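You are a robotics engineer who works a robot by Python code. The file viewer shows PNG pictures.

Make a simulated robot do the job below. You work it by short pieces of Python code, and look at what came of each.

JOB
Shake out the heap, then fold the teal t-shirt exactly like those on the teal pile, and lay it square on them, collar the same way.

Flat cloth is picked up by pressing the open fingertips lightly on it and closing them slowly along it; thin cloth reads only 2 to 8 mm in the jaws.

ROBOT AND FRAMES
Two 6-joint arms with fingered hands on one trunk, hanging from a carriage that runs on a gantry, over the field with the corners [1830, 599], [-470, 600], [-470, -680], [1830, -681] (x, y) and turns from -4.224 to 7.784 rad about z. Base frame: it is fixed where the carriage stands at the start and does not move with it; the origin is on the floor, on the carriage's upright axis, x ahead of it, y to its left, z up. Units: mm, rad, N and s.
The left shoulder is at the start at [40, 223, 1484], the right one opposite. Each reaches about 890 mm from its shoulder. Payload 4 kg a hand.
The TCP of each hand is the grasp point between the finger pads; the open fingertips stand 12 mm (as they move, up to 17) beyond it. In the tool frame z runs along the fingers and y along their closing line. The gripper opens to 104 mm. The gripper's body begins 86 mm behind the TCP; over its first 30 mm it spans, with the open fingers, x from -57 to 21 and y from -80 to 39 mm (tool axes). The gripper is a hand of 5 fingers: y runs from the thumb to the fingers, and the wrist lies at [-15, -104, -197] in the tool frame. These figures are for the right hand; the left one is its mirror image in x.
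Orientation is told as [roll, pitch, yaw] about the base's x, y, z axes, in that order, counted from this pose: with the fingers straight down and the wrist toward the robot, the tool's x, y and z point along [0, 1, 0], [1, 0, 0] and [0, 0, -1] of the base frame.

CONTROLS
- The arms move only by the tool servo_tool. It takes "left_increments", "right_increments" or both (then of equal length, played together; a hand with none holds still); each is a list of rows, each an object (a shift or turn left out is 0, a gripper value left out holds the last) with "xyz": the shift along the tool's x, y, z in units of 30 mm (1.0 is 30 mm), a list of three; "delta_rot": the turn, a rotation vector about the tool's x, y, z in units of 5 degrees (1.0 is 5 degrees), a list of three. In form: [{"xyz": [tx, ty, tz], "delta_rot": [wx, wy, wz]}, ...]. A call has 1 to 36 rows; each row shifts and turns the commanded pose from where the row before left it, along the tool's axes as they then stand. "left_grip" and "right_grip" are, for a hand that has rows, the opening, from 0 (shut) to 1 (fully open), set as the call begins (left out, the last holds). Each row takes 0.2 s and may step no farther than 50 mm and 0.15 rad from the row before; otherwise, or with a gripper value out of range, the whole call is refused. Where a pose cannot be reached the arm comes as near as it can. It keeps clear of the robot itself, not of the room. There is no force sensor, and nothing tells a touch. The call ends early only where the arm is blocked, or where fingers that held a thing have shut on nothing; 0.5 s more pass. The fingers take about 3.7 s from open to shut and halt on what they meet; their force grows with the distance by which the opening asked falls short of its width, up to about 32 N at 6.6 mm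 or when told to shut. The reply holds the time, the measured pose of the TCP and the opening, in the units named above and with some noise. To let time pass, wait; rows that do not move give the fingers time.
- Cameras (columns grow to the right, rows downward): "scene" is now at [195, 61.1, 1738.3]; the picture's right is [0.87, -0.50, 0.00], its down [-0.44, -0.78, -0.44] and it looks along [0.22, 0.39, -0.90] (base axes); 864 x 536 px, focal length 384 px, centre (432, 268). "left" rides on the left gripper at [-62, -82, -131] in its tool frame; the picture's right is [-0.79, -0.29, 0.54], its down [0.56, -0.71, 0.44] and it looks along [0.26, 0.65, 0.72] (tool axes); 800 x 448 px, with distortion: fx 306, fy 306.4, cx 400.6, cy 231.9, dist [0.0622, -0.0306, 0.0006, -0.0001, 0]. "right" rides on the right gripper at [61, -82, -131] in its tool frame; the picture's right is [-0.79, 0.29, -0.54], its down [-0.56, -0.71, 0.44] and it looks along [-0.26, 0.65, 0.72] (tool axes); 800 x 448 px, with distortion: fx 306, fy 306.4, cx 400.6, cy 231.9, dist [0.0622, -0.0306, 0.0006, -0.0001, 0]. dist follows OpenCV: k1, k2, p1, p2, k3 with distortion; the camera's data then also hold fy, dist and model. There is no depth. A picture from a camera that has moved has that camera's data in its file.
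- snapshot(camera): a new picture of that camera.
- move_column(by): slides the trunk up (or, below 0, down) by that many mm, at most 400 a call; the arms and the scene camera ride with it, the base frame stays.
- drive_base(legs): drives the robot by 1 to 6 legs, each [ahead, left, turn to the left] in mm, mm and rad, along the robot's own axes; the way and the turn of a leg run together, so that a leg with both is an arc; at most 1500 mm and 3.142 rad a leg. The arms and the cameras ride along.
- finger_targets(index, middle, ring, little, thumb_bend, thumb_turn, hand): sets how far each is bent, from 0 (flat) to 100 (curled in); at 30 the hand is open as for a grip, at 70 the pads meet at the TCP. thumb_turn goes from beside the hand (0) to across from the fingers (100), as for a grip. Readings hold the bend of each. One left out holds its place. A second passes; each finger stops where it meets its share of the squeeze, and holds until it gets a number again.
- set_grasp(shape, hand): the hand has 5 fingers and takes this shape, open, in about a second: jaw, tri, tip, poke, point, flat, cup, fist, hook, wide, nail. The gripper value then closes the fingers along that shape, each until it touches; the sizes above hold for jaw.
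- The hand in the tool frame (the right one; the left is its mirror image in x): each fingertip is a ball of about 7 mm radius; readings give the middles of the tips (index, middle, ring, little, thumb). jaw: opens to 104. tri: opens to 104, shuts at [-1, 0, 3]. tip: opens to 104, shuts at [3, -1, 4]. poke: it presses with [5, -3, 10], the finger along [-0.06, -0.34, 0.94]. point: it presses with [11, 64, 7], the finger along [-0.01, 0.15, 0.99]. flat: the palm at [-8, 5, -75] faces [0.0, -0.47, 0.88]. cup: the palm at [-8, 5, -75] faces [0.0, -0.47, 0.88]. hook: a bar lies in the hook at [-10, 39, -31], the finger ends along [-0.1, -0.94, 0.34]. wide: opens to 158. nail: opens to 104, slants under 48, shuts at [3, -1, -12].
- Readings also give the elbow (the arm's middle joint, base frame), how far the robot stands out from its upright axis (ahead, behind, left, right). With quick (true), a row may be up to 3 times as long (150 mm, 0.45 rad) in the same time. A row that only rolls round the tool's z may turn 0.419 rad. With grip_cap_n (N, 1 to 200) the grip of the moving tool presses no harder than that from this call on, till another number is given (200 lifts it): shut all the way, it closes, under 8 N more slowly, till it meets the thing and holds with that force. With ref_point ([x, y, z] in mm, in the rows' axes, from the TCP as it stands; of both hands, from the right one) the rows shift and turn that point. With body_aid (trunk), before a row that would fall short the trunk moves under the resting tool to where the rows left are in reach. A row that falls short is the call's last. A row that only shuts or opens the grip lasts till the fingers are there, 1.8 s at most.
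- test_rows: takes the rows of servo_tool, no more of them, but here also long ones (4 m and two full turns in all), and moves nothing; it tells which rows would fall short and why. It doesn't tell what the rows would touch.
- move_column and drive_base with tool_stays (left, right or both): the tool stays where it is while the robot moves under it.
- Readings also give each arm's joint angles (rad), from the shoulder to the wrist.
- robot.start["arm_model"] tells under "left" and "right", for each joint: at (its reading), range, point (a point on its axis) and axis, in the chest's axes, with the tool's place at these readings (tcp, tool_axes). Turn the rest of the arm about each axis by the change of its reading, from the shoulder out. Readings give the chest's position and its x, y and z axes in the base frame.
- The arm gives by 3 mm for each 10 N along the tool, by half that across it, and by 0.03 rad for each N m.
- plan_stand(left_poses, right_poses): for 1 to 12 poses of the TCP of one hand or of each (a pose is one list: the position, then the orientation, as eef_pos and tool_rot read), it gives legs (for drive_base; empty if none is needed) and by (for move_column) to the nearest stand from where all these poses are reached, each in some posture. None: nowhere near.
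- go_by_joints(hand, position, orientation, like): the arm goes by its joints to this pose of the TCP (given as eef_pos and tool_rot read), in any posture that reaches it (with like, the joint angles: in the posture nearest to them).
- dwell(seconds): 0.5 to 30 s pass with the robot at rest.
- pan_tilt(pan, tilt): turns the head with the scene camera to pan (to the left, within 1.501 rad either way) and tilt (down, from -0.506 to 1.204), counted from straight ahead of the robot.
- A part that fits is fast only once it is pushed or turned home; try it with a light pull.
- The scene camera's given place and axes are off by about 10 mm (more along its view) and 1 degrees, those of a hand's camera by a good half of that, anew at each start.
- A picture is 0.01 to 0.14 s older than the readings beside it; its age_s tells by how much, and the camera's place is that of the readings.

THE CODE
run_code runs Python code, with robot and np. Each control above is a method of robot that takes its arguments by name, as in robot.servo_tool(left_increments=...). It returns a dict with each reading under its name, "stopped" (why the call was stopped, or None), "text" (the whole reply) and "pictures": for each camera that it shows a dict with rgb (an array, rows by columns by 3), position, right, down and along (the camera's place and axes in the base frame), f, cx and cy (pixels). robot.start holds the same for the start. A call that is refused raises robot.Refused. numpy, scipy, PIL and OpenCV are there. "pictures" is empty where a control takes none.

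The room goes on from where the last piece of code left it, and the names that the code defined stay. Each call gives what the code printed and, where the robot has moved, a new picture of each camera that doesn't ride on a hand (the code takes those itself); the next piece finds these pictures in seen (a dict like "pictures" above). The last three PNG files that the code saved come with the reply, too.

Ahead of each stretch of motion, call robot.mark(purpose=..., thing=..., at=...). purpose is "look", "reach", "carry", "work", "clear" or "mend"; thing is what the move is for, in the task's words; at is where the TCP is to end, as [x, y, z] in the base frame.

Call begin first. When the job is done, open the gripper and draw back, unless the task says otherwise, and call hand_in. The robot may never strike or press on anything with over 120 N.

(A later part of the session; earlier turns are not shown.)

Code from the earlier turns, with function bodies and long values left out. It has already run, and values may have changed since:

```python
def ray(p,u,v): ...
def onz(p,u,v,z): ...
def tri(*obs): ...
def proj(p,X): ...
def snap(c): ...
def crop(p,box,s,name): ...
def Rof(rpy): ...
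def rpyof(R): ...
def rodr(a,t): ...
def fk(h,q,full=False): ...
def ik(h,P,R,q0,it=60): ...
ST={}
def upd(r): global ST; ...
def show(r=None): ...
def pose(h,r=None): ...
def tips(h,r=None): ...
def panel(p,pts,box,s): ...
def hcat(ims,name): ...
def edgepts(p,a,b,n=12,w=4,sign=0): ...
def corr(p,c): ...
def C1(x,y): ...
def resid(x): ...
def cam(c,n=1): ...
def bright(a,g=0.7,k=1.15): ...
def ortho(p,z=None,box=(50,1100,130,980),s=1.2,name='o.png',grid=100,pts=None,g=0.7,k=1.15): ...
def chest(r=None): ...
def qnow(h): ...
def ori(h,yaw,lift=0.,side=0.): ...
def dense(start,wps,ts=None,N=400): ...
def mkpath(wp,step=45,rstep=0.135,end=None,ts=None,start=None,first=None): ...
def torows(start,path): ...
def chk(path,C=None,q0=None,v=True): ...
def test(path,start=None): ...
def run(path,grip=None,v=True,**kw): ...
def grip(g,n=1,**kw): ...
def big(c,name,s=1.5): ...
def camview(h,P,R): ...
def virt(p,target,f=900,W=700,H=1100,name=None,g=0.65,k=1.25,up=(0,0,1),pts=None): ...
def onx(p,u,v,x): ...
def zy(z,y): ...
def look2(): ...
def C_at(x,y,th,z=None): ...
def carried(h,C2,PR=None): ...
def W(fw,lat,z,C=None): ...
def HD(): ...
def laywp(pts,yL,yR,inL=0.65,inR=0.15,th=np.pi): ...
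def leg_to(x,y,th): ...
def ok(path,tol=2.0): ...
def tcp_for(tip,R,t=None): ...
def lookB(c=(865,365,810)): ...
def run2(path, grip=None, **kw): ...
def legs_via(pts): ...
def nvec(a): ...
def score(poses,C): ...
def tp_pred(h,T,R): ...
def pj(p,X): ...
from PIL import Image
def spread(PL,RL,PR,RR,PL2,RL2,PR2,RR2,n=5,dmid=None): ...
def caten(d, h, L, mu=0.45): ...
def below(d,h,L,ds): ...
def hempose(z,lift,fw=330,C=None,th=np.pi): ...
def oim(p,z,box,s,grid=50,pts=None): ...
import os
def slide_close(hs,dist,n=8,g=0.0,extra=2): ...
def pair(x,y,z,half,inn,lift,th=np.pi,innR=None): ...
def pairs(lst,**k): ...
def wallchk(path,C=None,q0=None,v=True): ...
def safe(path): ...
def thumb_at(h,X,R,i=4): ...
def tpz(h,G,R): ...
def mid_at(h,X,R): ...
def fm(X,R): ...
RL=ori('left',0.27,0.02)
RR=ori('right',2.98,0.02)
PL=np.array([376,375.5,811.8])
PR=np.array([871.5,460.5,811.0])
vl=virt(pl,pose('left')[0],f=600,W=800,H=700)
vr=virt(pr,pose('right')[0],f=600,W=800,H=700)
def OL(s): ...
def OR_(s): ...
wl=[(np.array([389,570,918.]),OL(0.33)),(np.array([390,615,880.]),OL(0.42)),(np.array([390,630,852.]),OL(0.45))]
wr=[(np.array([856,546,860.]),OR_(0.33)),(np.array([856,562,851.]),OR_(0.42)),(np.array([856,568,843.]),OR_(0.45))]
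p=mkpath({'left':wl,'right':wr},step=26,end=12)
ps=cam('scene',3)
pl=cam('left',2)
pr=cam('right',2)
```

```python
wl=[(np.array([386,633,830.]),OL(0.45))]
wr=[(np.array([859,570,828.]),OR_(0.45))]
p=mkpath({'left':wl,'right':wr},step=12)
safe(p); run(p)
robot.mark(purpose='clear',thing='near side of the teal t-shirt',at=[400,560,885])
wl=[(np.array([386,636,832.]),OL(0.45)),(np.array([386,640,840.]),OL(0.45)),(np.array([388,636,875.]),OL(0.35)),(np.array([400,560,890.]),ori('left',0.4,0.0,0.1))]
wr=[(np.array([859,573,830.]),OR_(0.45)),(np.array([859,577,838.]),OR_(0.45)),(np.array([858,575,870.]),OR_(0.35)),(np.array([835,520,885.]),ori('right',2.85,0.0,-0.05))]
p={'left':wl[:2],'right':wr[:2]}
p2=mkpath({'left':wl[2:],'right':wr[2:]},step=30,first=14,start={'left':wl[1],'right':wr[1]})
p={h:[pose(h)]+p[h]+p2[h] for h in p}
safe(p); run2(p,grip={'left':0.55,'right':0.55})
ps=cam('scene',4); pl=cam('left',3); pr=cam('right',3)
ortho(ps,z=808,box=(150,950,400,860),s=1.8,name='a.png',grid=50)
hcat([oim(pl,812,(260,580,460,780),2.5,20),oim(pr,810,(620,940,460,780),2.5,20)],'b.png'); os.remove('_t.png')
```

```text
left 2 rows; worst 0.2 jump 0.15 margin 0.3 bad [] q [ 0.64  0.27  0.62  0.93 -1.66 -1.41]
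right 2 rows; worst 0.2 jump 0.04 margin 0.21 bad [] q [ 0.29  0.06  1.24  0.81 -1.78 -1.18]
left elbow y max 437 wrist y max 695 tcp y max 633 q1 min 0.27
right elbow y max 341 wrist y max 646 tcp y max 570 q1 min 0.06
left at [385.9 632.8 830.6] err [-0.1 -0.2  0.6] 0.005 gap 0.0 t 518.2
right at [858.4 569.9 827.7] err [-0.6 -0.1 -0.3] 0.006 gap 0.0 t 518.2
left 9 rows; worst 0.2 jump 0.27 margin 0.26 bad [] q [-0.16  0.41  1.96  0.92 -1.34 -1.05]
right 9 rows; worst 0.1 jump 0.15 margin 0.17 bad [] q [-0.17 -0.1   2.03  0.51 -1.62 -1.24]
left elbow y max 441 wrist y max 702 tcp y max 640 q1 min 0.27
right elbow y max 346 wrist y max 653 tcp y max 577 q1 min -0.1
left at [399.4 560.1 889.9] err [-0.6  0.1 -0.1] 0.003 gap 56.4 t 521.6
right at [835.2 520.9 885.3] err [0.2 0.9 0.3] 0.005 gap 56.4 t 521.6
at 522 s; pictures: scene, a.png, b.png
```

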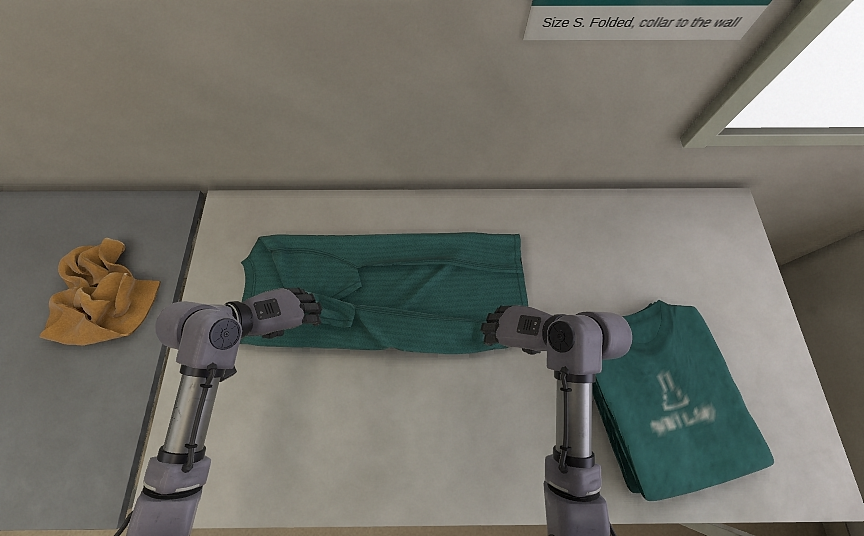

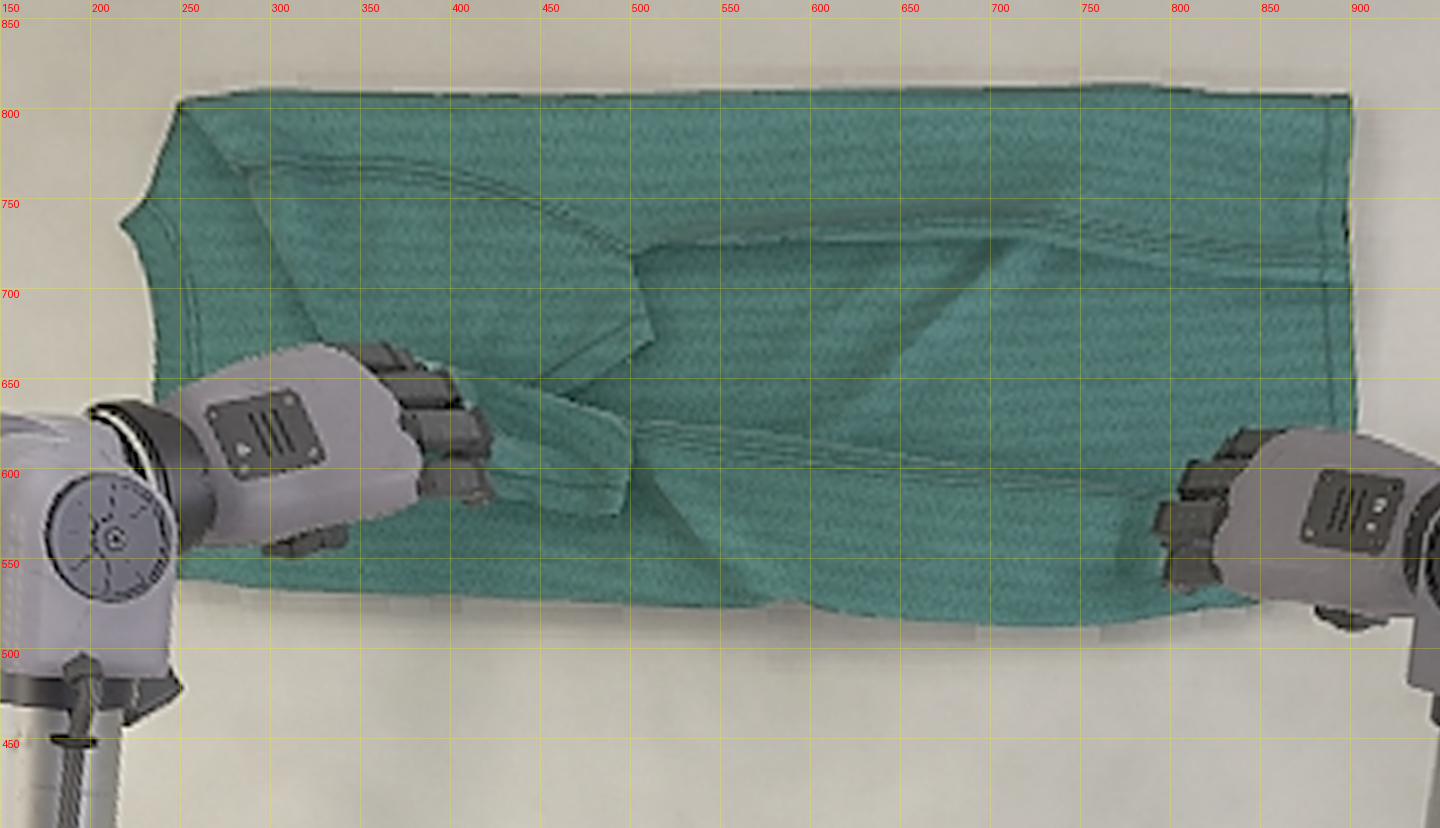

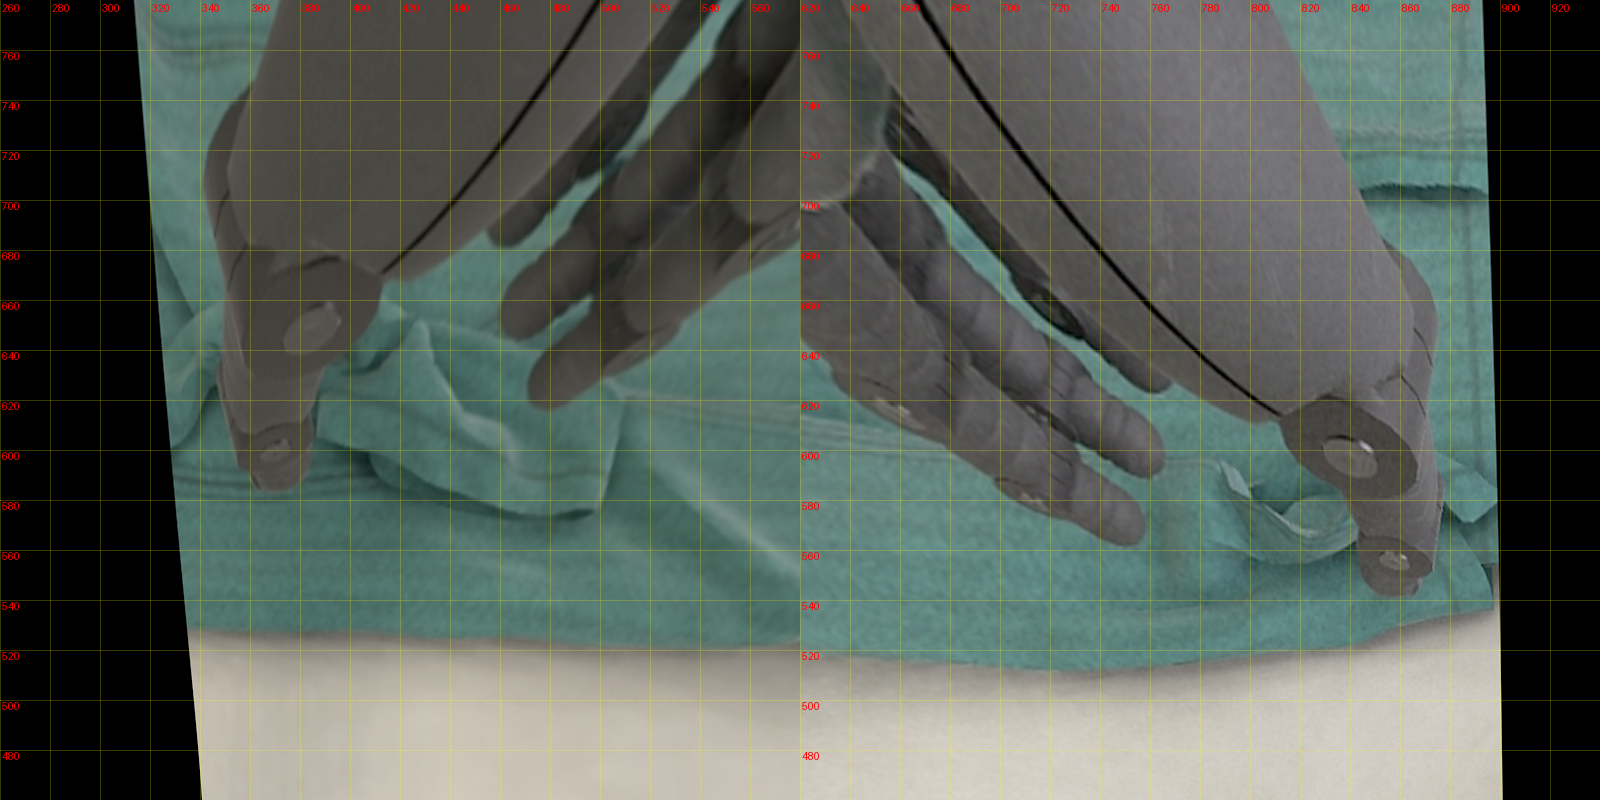

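```python
vl=virt(pl,(400,620,815),f=750,W=900,H=800); vr=virt(pr,(840,575,815),f=750,W=900,H=800)
hcat([vl['im'],vr['im']],'a.png')
print(tips('left').round(0),tips('right').round(0),pl['position'].round(0),pr['position'].round(0))
```

```text
[[435. 567. 885.]
 [428. 583. 886.]
 [421. 601. 893.]
 [415. 620. 907.]
 [365. 546. 887.]] [[798. 523. 881.]
 [805. 541. 882.]
 [809. 559. 888.]
 [815. 579. 900.]
 [871. 510. 882.]] [ 355.  458. 1011.] [ 890.  430. 1015.]
at 522 s; pictures: a.png
```

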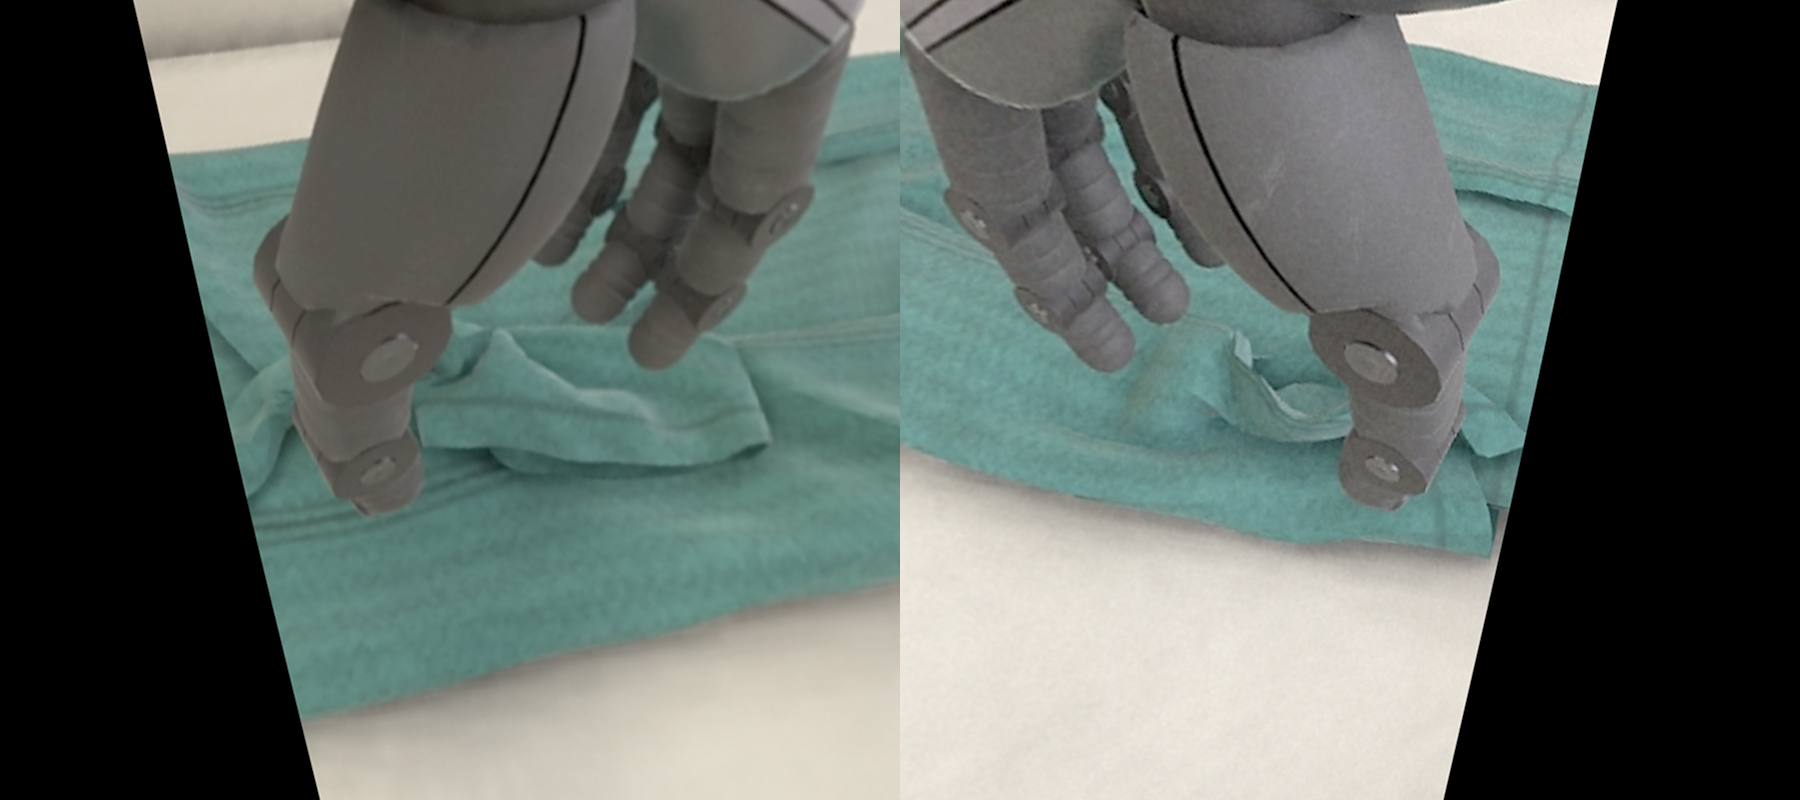

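```python
def fm(h,X,R,ids=(0,1)):
    ft=np.array(ST[h+'_fingertips']); return np.array(X,float)-R@ft[list(ids)].mean(0)
RL=ori('left',0.45,-0.12,0.0); RR=ori('right',2.98,0.0,0.0)
robot.mark(purpose='work',thing='near sleeve and hem corner of the teal t-shirt',at=[372,725,820])
wl=[(fm('left',[418,597,840],RL),RL),(fm('left',[418,601,815.3],RL),RL)]
wr=[(fm('right',[808,556,840],RR),RR),(fm('right',[808,559,815.3],RR),RR)]
p1=mkpath({'left':wl,'right':wr},step=30,end=10)
wl2=[(fm('left',[411,680,815.8],RL),RL)]
wr2=[(fm('right',[822,592,815.0],RR),RR)]
p2=mkpath({'left':wl2,'right':wr2},step=15,start={'left':wl[-1],'right':wr[-1]})
p={h:p1[h]+p2[h] for h in p1}
for h in p:
    P,R_=p1[h][-1]; print(h,(P+np.array(ST[h+'_fingertips'])@R_.T).round(0).tolist())
safe(p); run(p)
ps=cam('scene',4); pl=cam('left',3); pr=cam('right',3)
ortho(ps,z=808,box=(150,950,400,860),s=1.8,name='a.png',grid=50)
hcat([oim(pl,812,(260,580,460,780),2.5,20),oim(pr,810,(620,940,460,780),2.5,20)],'b.png'); os.remove('_t.png')
```

```text
left [[422.0, 593.0, 816.0], [414.0, 609.0, 815.0], [406.0, 627.0, 820.0], [400.0, 648.0, 831.0], [353.0, 569.0, 826.0]]
right [[805.0, 550.0, 816.0], [811.0, 568.0, 815.0], [812.0, 587.0, 820.0], [816.0, 609.0, 832.0], [879.0, 547.0, 816.0]]
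left 10 rows; worst 0.0 jump 0.12 margin 0.56 bad [] q [ 0.28  0.23  1.29  0.72 -1.39 -1.22]
right 10 rows; worst 0.1 jump 0.13 margin 0.35 bad [] q [ 0.08  0.01  1.56  0.65 -1.54 -1.4 ]
left elbow y max 338 wrist y max 643 tcp y max 664 q1 min 0.23
right elbow y max 271 wrist y max 584 tcp y max 586 q1 min -0.05
left at [380.2 664.1 824.5] err [ 0.3 -0.3  0.2] 0.006 gap 56.7 t 524.1
right at [856.7 584.6 819.3] err [-0.3 -1.   0.5] 0.003 gap 56.7 t 524.1
at 525 s; pictures: scene, a.png, b.png
```

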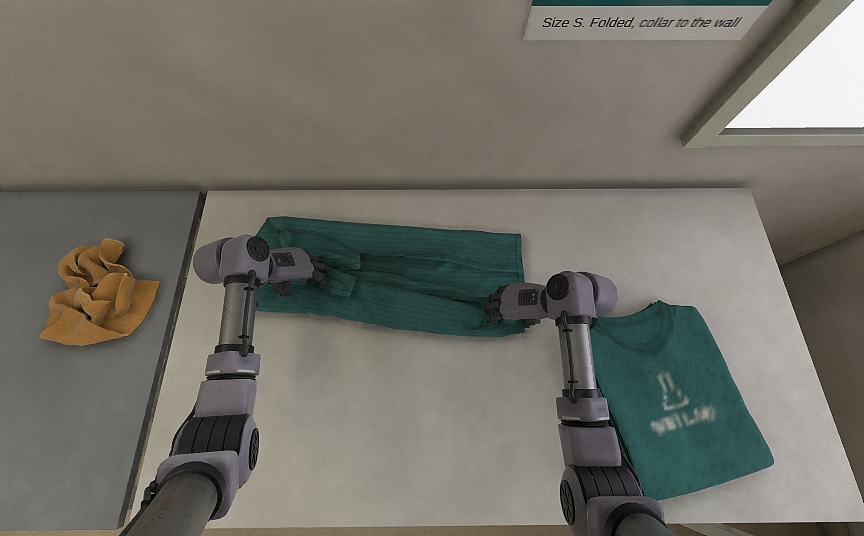

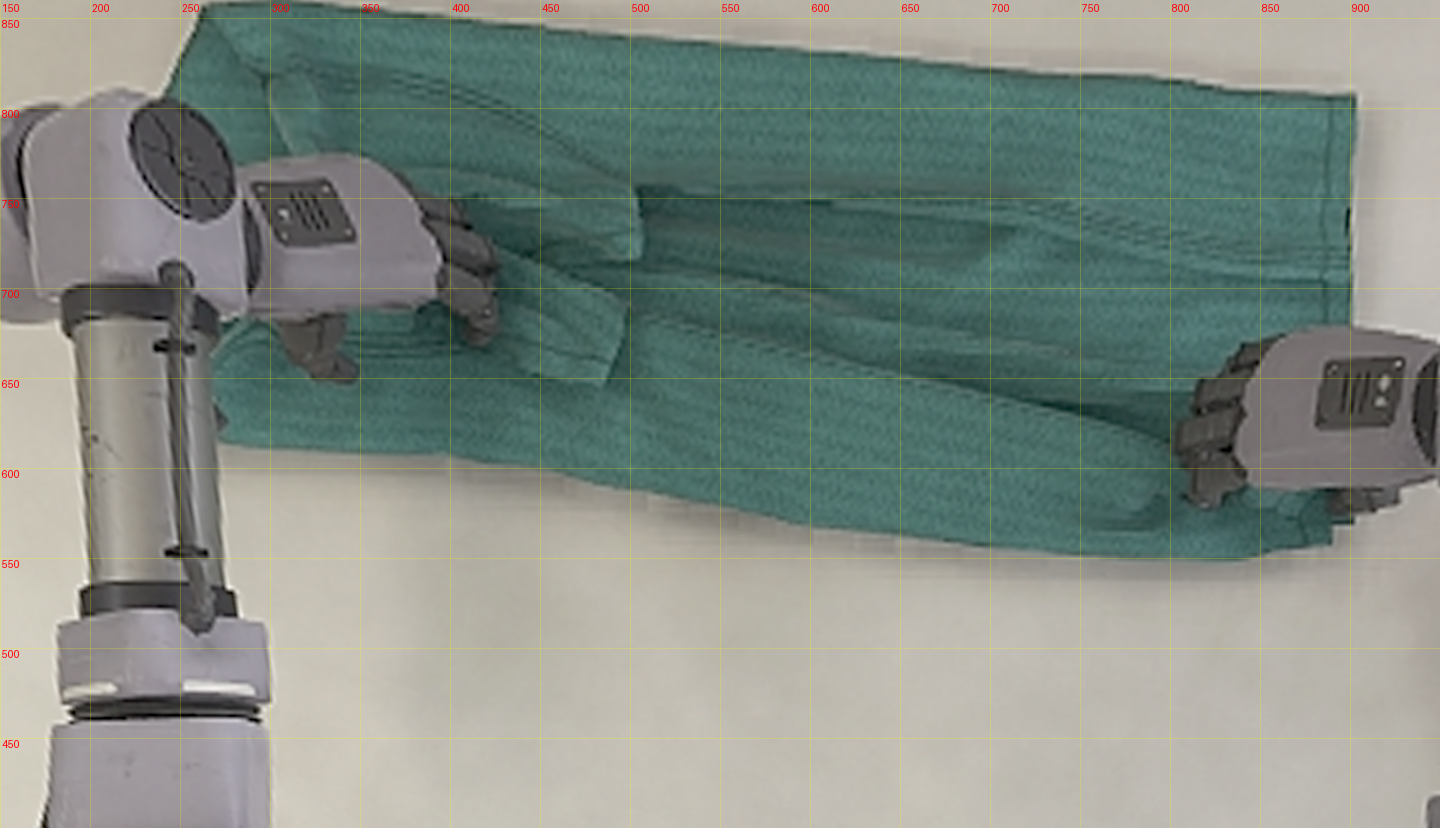

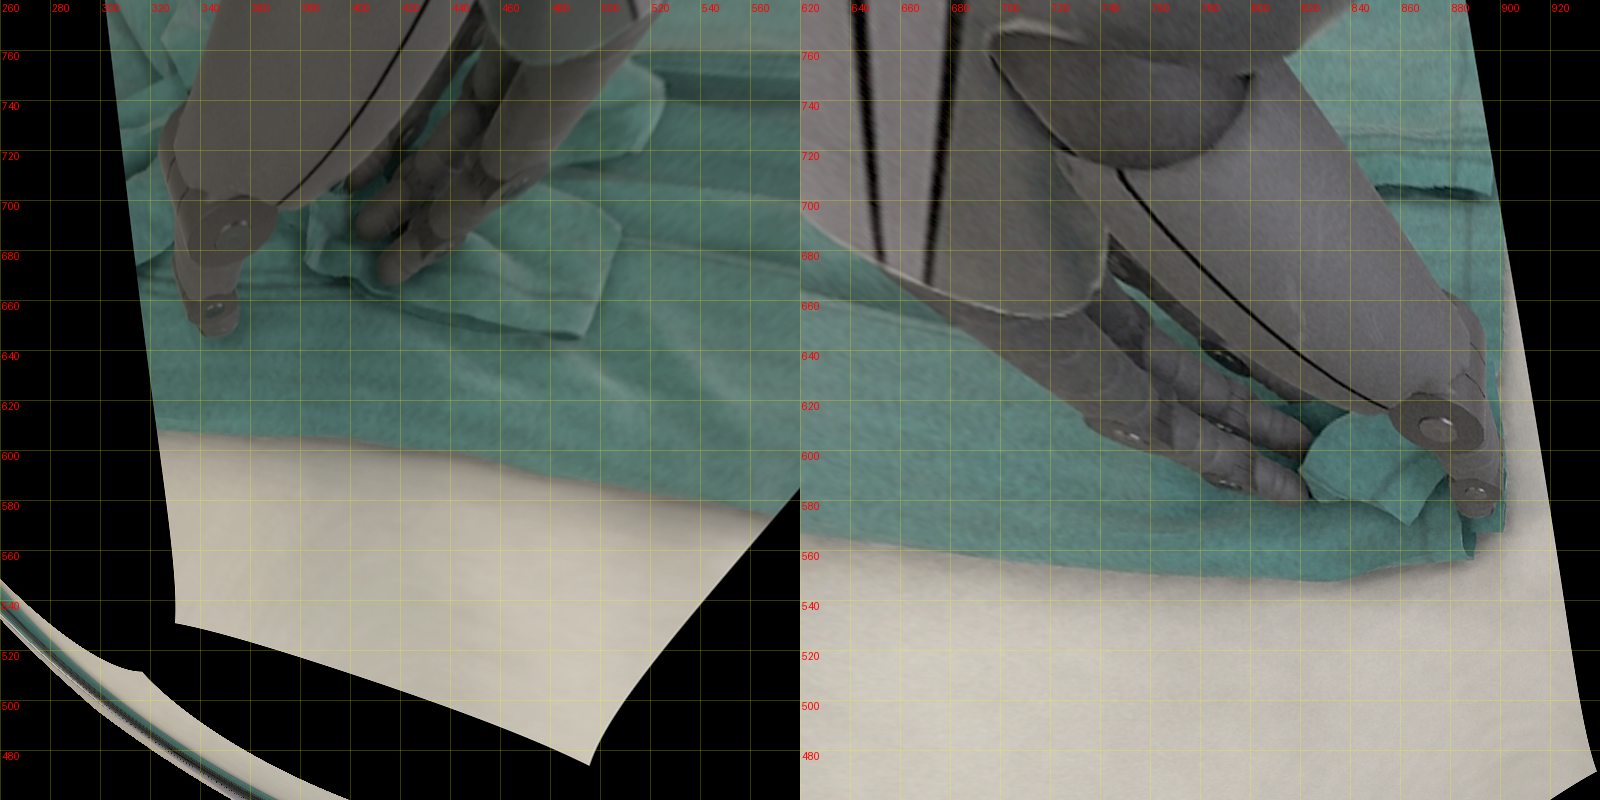

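```python
robot.mark(purpose='mend',thing='teal t-shirt',at=fm('left',[418,596,815.0],RL).round().tolist())
p=mkpath({'left':[(fm('left',[418,596,815.0],RL),RL)],'right':[(fm('right',[808,557,814.8],RR),RR)]},step=16,end=8)
safe(p); run(p)
ps=cam('scene',4); pl=cam('left',3); pr=cam('right',3)
ortho(ps,z=808,box=(150,950,400,860),s=1.8,name='a.png',grid=50)
vl=virt(pl,(420,610,815),f=650,W=900,H=700); vr=virt(pr,(840,575,815),f=650,W=900,H=700)
hcat([vl['im'],vr['im']],'b.png')
```

```text
left 6 rows; worst 0.2 jump 0.07 margin 0.6 bad [] q [-0.    0.28  1.63  0.75 -1.39 -1.13]
right 6 rows; worst 0.1 jump 0.02 margin 0.37 bad [] q [-0.02 -0.03  1.68  0.61 -1.55 -1.4 ]
left elbow y max 321 wrist y max 628 tcp y max 649 q1 min 0.24
right elbow y max 263 wrist y max 576 tcp y max 579 q1 min -0.03
left at [386.9 580.9 823.1] err [ 0.2  1.1 -0.2] 0.002 gap 56.4 t 526.3
right at [843.5 551.9 818.9] err [ 0.2  1.1 -0.4] 0.004 gap 56.7 t 526.3
at 526 s; pictures: scene, a.png, b.png
```

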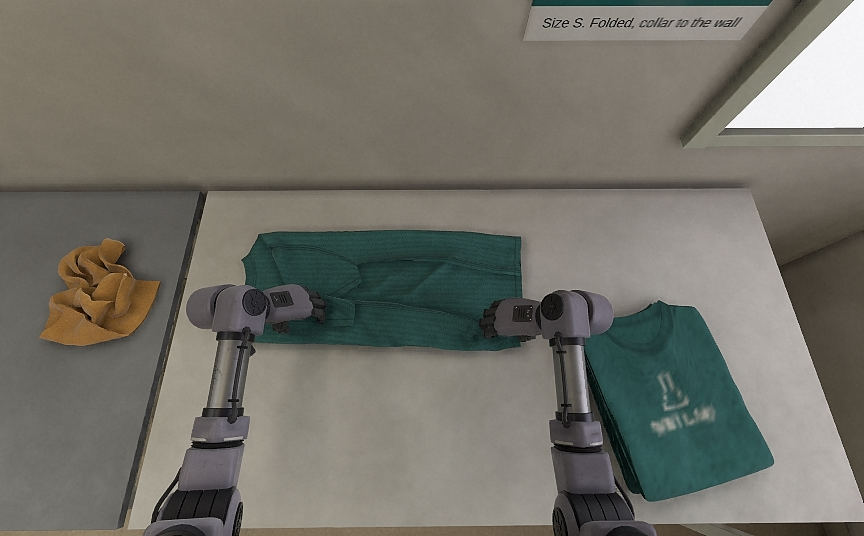

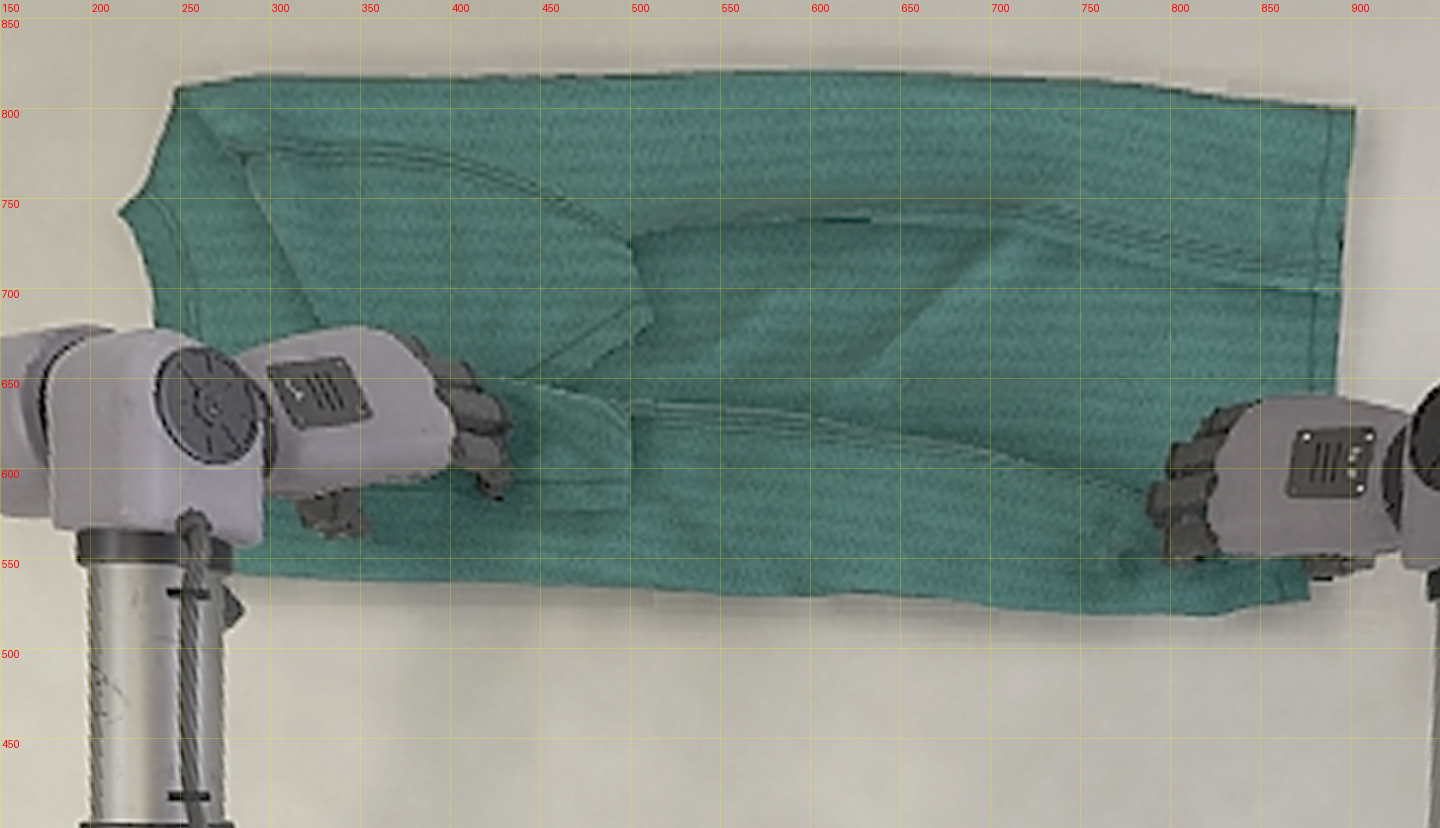

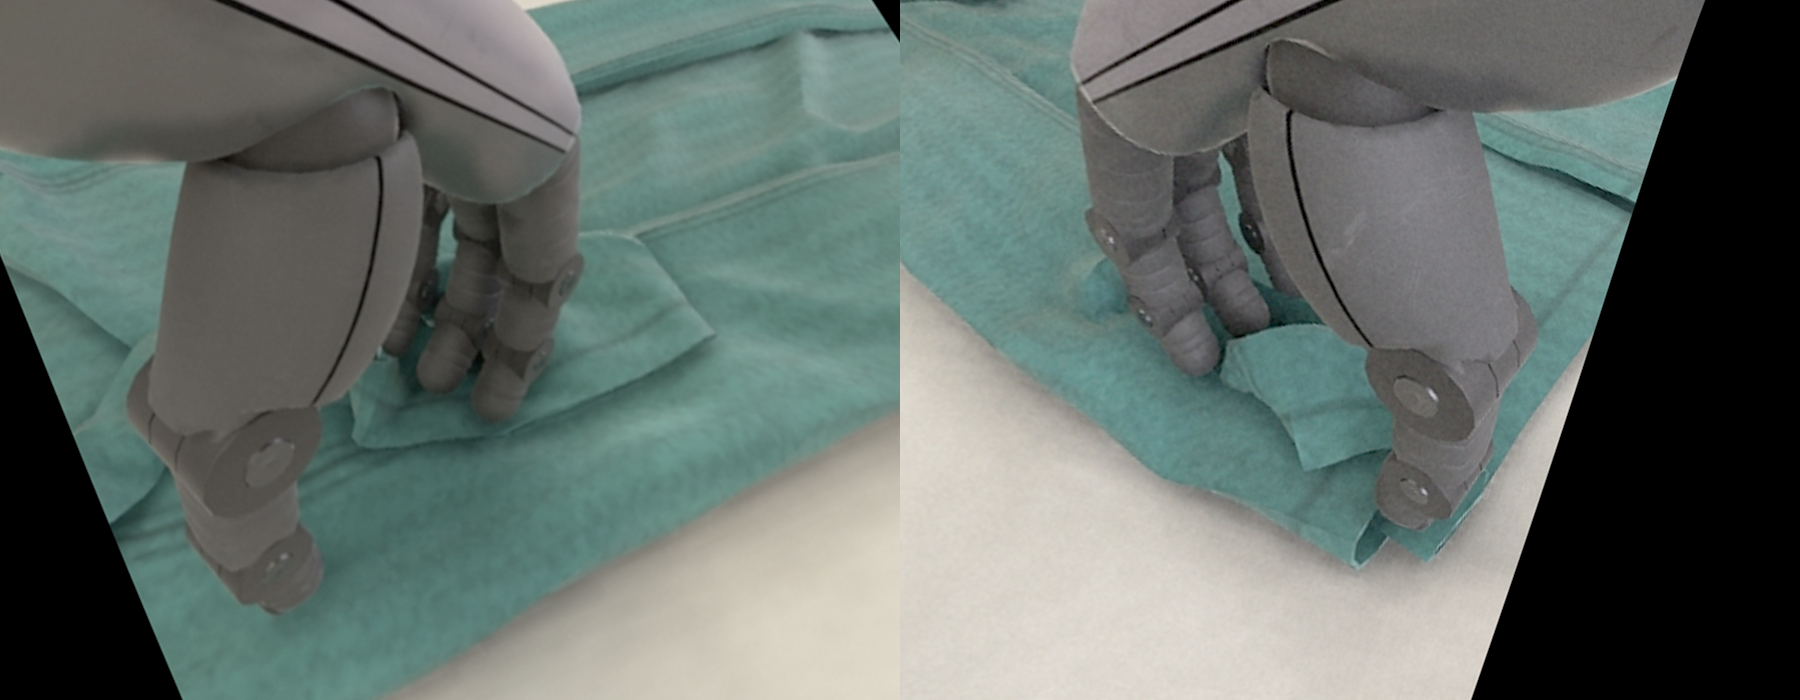

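```python
tl=tips('left'); tr=tips('right'); print(tl.round(0),tr.round(0))
hcat([oim(pl,817,(320,520,520,720),4,20,pts=tl[[0,1,2,4]]),oim(pr,817,(730,930,480,680),4,20,pts=tr[[0,1,2,4]])],'a.png'); os.remove('_t.png')
```

```text
[[422. 589. 815.]
 [414. 605. 815.]
 [406. 623. 817.]
 [400. 644. 830.]
 [353. 565. 825.]] [[808. 548. 815.]
 [810. 568. 815.]
 [813. 586. 820.]
 [816. 608. 831.]
 [880. 546. 816.]]
at 526 s; pictures: a.png
```

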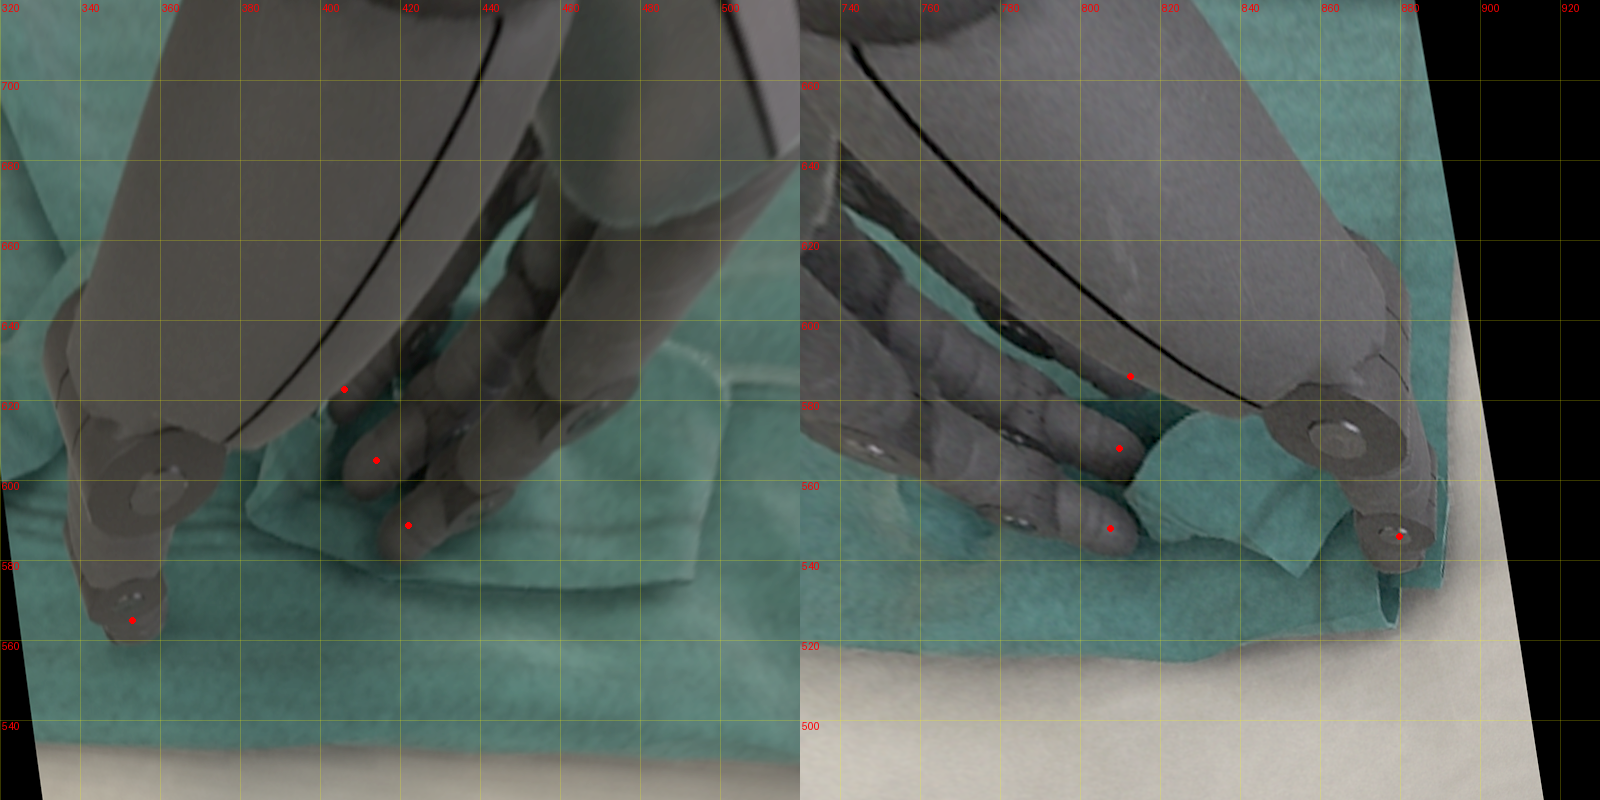

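```python
RL=ori('left',0.28,-0.04,0.0)
robot.mark(purpose='mend',thing='near sleeve and hem corner of the teal t-shirt',at=[412,591,820])
p=mkpath({'left':[(fm('left',[417,592,815.4],RL),RL)],'right':[(fm('right',[819,567,814.8],RR),RR)]},step=8)
safe(p); run(p)
prA=cam('right',3); print(tips('left').round(1))
P,Rr=pose('left'); v=np.array([np.cos(0.28),np.sin(0.28),0])
PL0=p['left'][-1][0]; PR0=p['right'][-1][0]
n=13
pathL=[(PL0+v*27.5*min(1,(i+1)/11.)+np.array([0,0,-1.0])*min(1,(i+1)/11.),RL) for i in range(n)]
PR1=np.array([862,548,848.])
pathR=[(PR0+np.array([0,0,10.]),RR),(PR0+np.array([1,-2,22.]),RR),(PR0+np.array([4,-7,28.]),RR)]+[(PR1,RR)]*(n-3)
p={'left':pathL,'right':pathR}
safe(p); run(p,grip={'left':0.0,'right':0.42})
pl=cam('left',3); prB=cam('right',3)
vl=virt(pl,pose('left')[0],f=800,W=600,H=700); vA=virt(prA,(860,555,820),f=900,W=600,H=700); vB=virt(prB,(860,555,820),f=900,W=600,H=700)
hcat([vl['im'],vA['im'],vB['im']],'a.png'); print(tips('left').round(1))
```

```text
left 2 rows; worst 0.0 jump 0.1 margin 0.57 bad [] q [ 0.04  0.33  1.56  0.92 -1.43 -1.32]
right 2 rows; worst 0.1 jump 0.02 margin 0.39 bad [] q [ 0.01  0.    1.65  0.64 -1.54 -1.39]
left elbow y max 259 wrist y max 569 tcp y max 581 q1 min 0.31
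right elbow y max 246 wrist y max 559 tcp y max 561 q1 min -0.01
left at [383.3 580.4 820.2] err [ 0.2 -1.1 -0.5] 0.003 gap 57.0 t 527.3
right at [853.8 560.4 819.3] err [ 0.  -0.6  0.5] 0.007 gap 56.1 t 527.3
[[420.  582.1 814.5]
 [415.8 600.6 815. ]
 [408.4 618.5 818.3]
 [406.  639.8 830.5]
 [347.3 570.3 819. ]]
left 13 rows; worst 0.0 jump 0.01 margin 0.56 bad [] q [ 0.06  0.26  1.56  0.84 -1.45 -1.31]
right 13 rows; worst 0.2 jump 0.05 margin 0.39 bad [] q [-0.04  0.03  1.79  0.67 -1.62 -1.33]
left elbow y max 265 wrist y max 577 tcp y max 589 q1 min 0.26
right elbow y max 245 wrist y max 559 tcp y max 561 q1 min 0.0
left at [409.3 588.7 819.5] err [-0.2 -0.4 -0.2] 0.006 gap 0.0 t 530.7
right at [861.8 548.3 847.7] err [-0.2  0.3 -0.3] 0.003 gap 41.9 t 530.7
[[414.1 583.8 815.7]
 [408.1 598.8 814.5]
 [402.3 613.  819.6]
 [398.9 630.4 830.7]
 [402.7 587.3 817.1]]
at 531 s; pictures: scene, a.png
```

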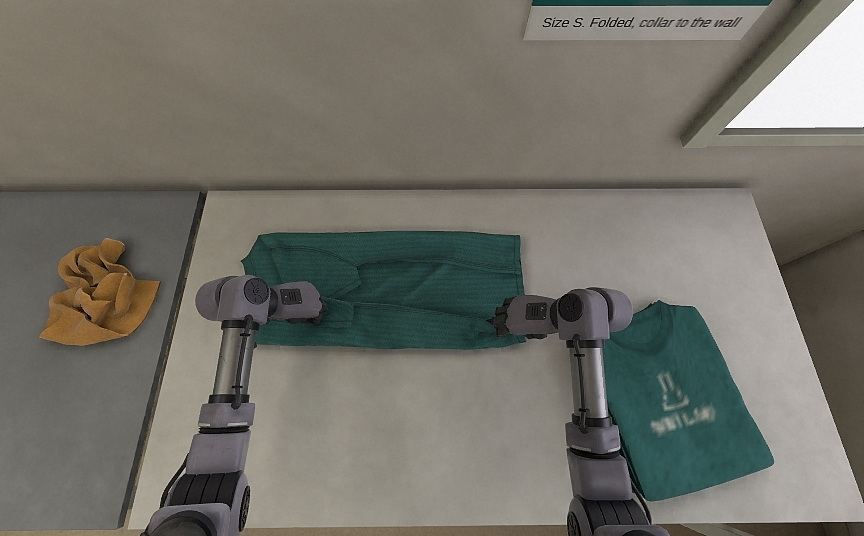

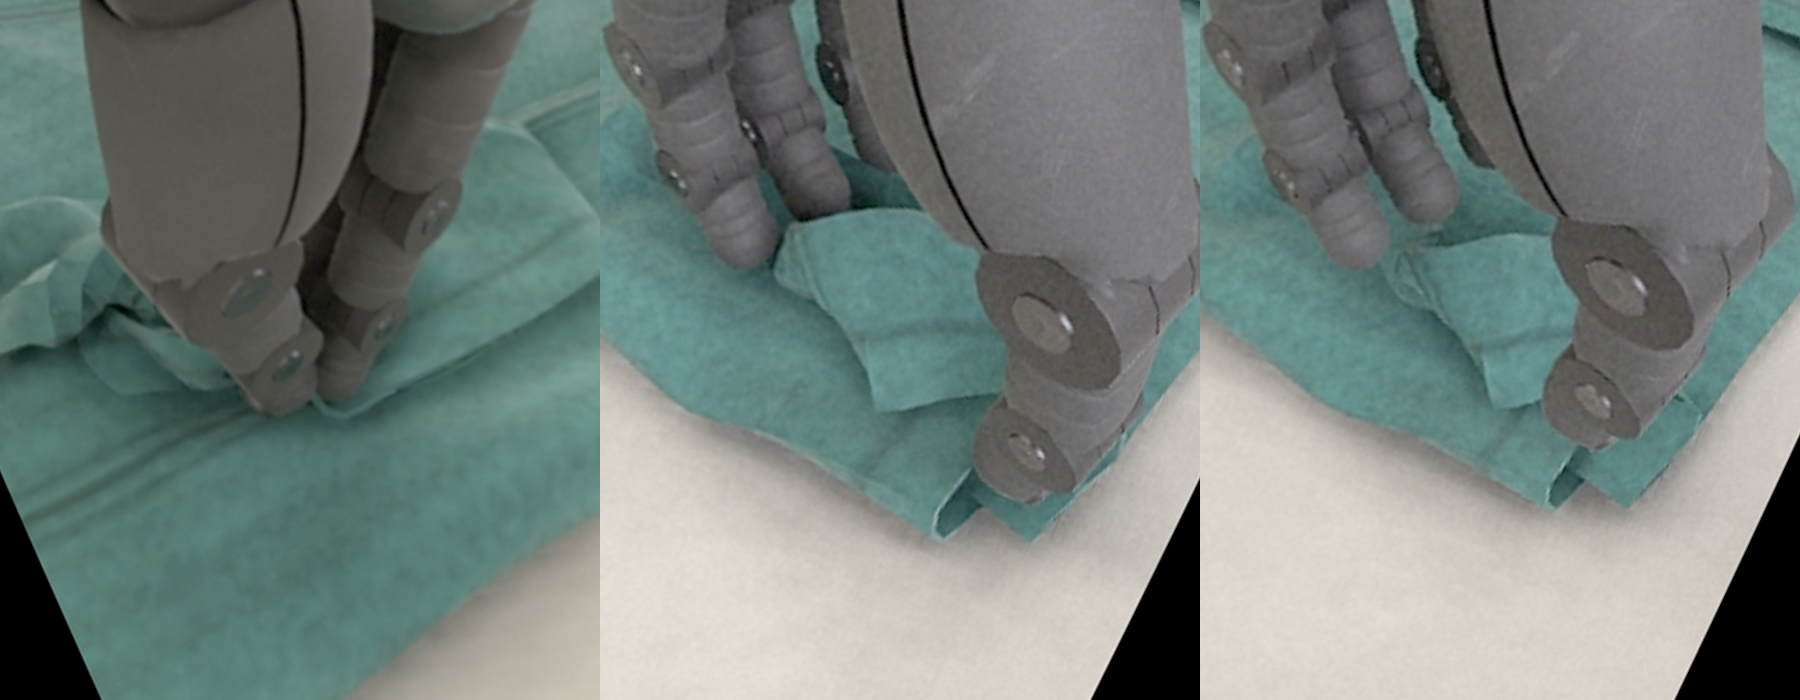

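```python
robot.mark(purpose='work',thing='near sleeve cuff of the teal t-shirt',at=[395,735,835])
wl=[(np.array([409,594,842.]),RL),(np.array([406,625,868.]),ori('left',0.35,0,-0.1)),(np.array([403,660,874.]),ori('left',0.45,0,-0.2))]
p=mkpath({'left':wl},step=22,first=10)
safe(p); run(p)
pl=cam('left',3); ps=cam('scene',3)
vl=virt(pl,(410,650,830),f=600,W=800,H=700); v2=virt(pl,(860,555,820),f=2500,W=800,H=700)
hcat([vl['im'],v2['im']],'a.png')
ortho(ps,z=808,box=(150,950,400,860),s=1.8,name='b.png',grid=50)
```

```text
left 6 rows; worst 0.2 jump 0.11 margin 0.43 bad [] q [ 0.34  0.29  1.33  0.94 -1.57 -1.08]
left elbow y max 353 wrist y max 663 tcp y max 660 q1 min 0.27
left at [403.3 660.6 874. ] err [ 0.3  0.6 -0. ] 0.01 gap 0.0 t 532.6
at 533 s; pictures: scene, a.png, b.png
```

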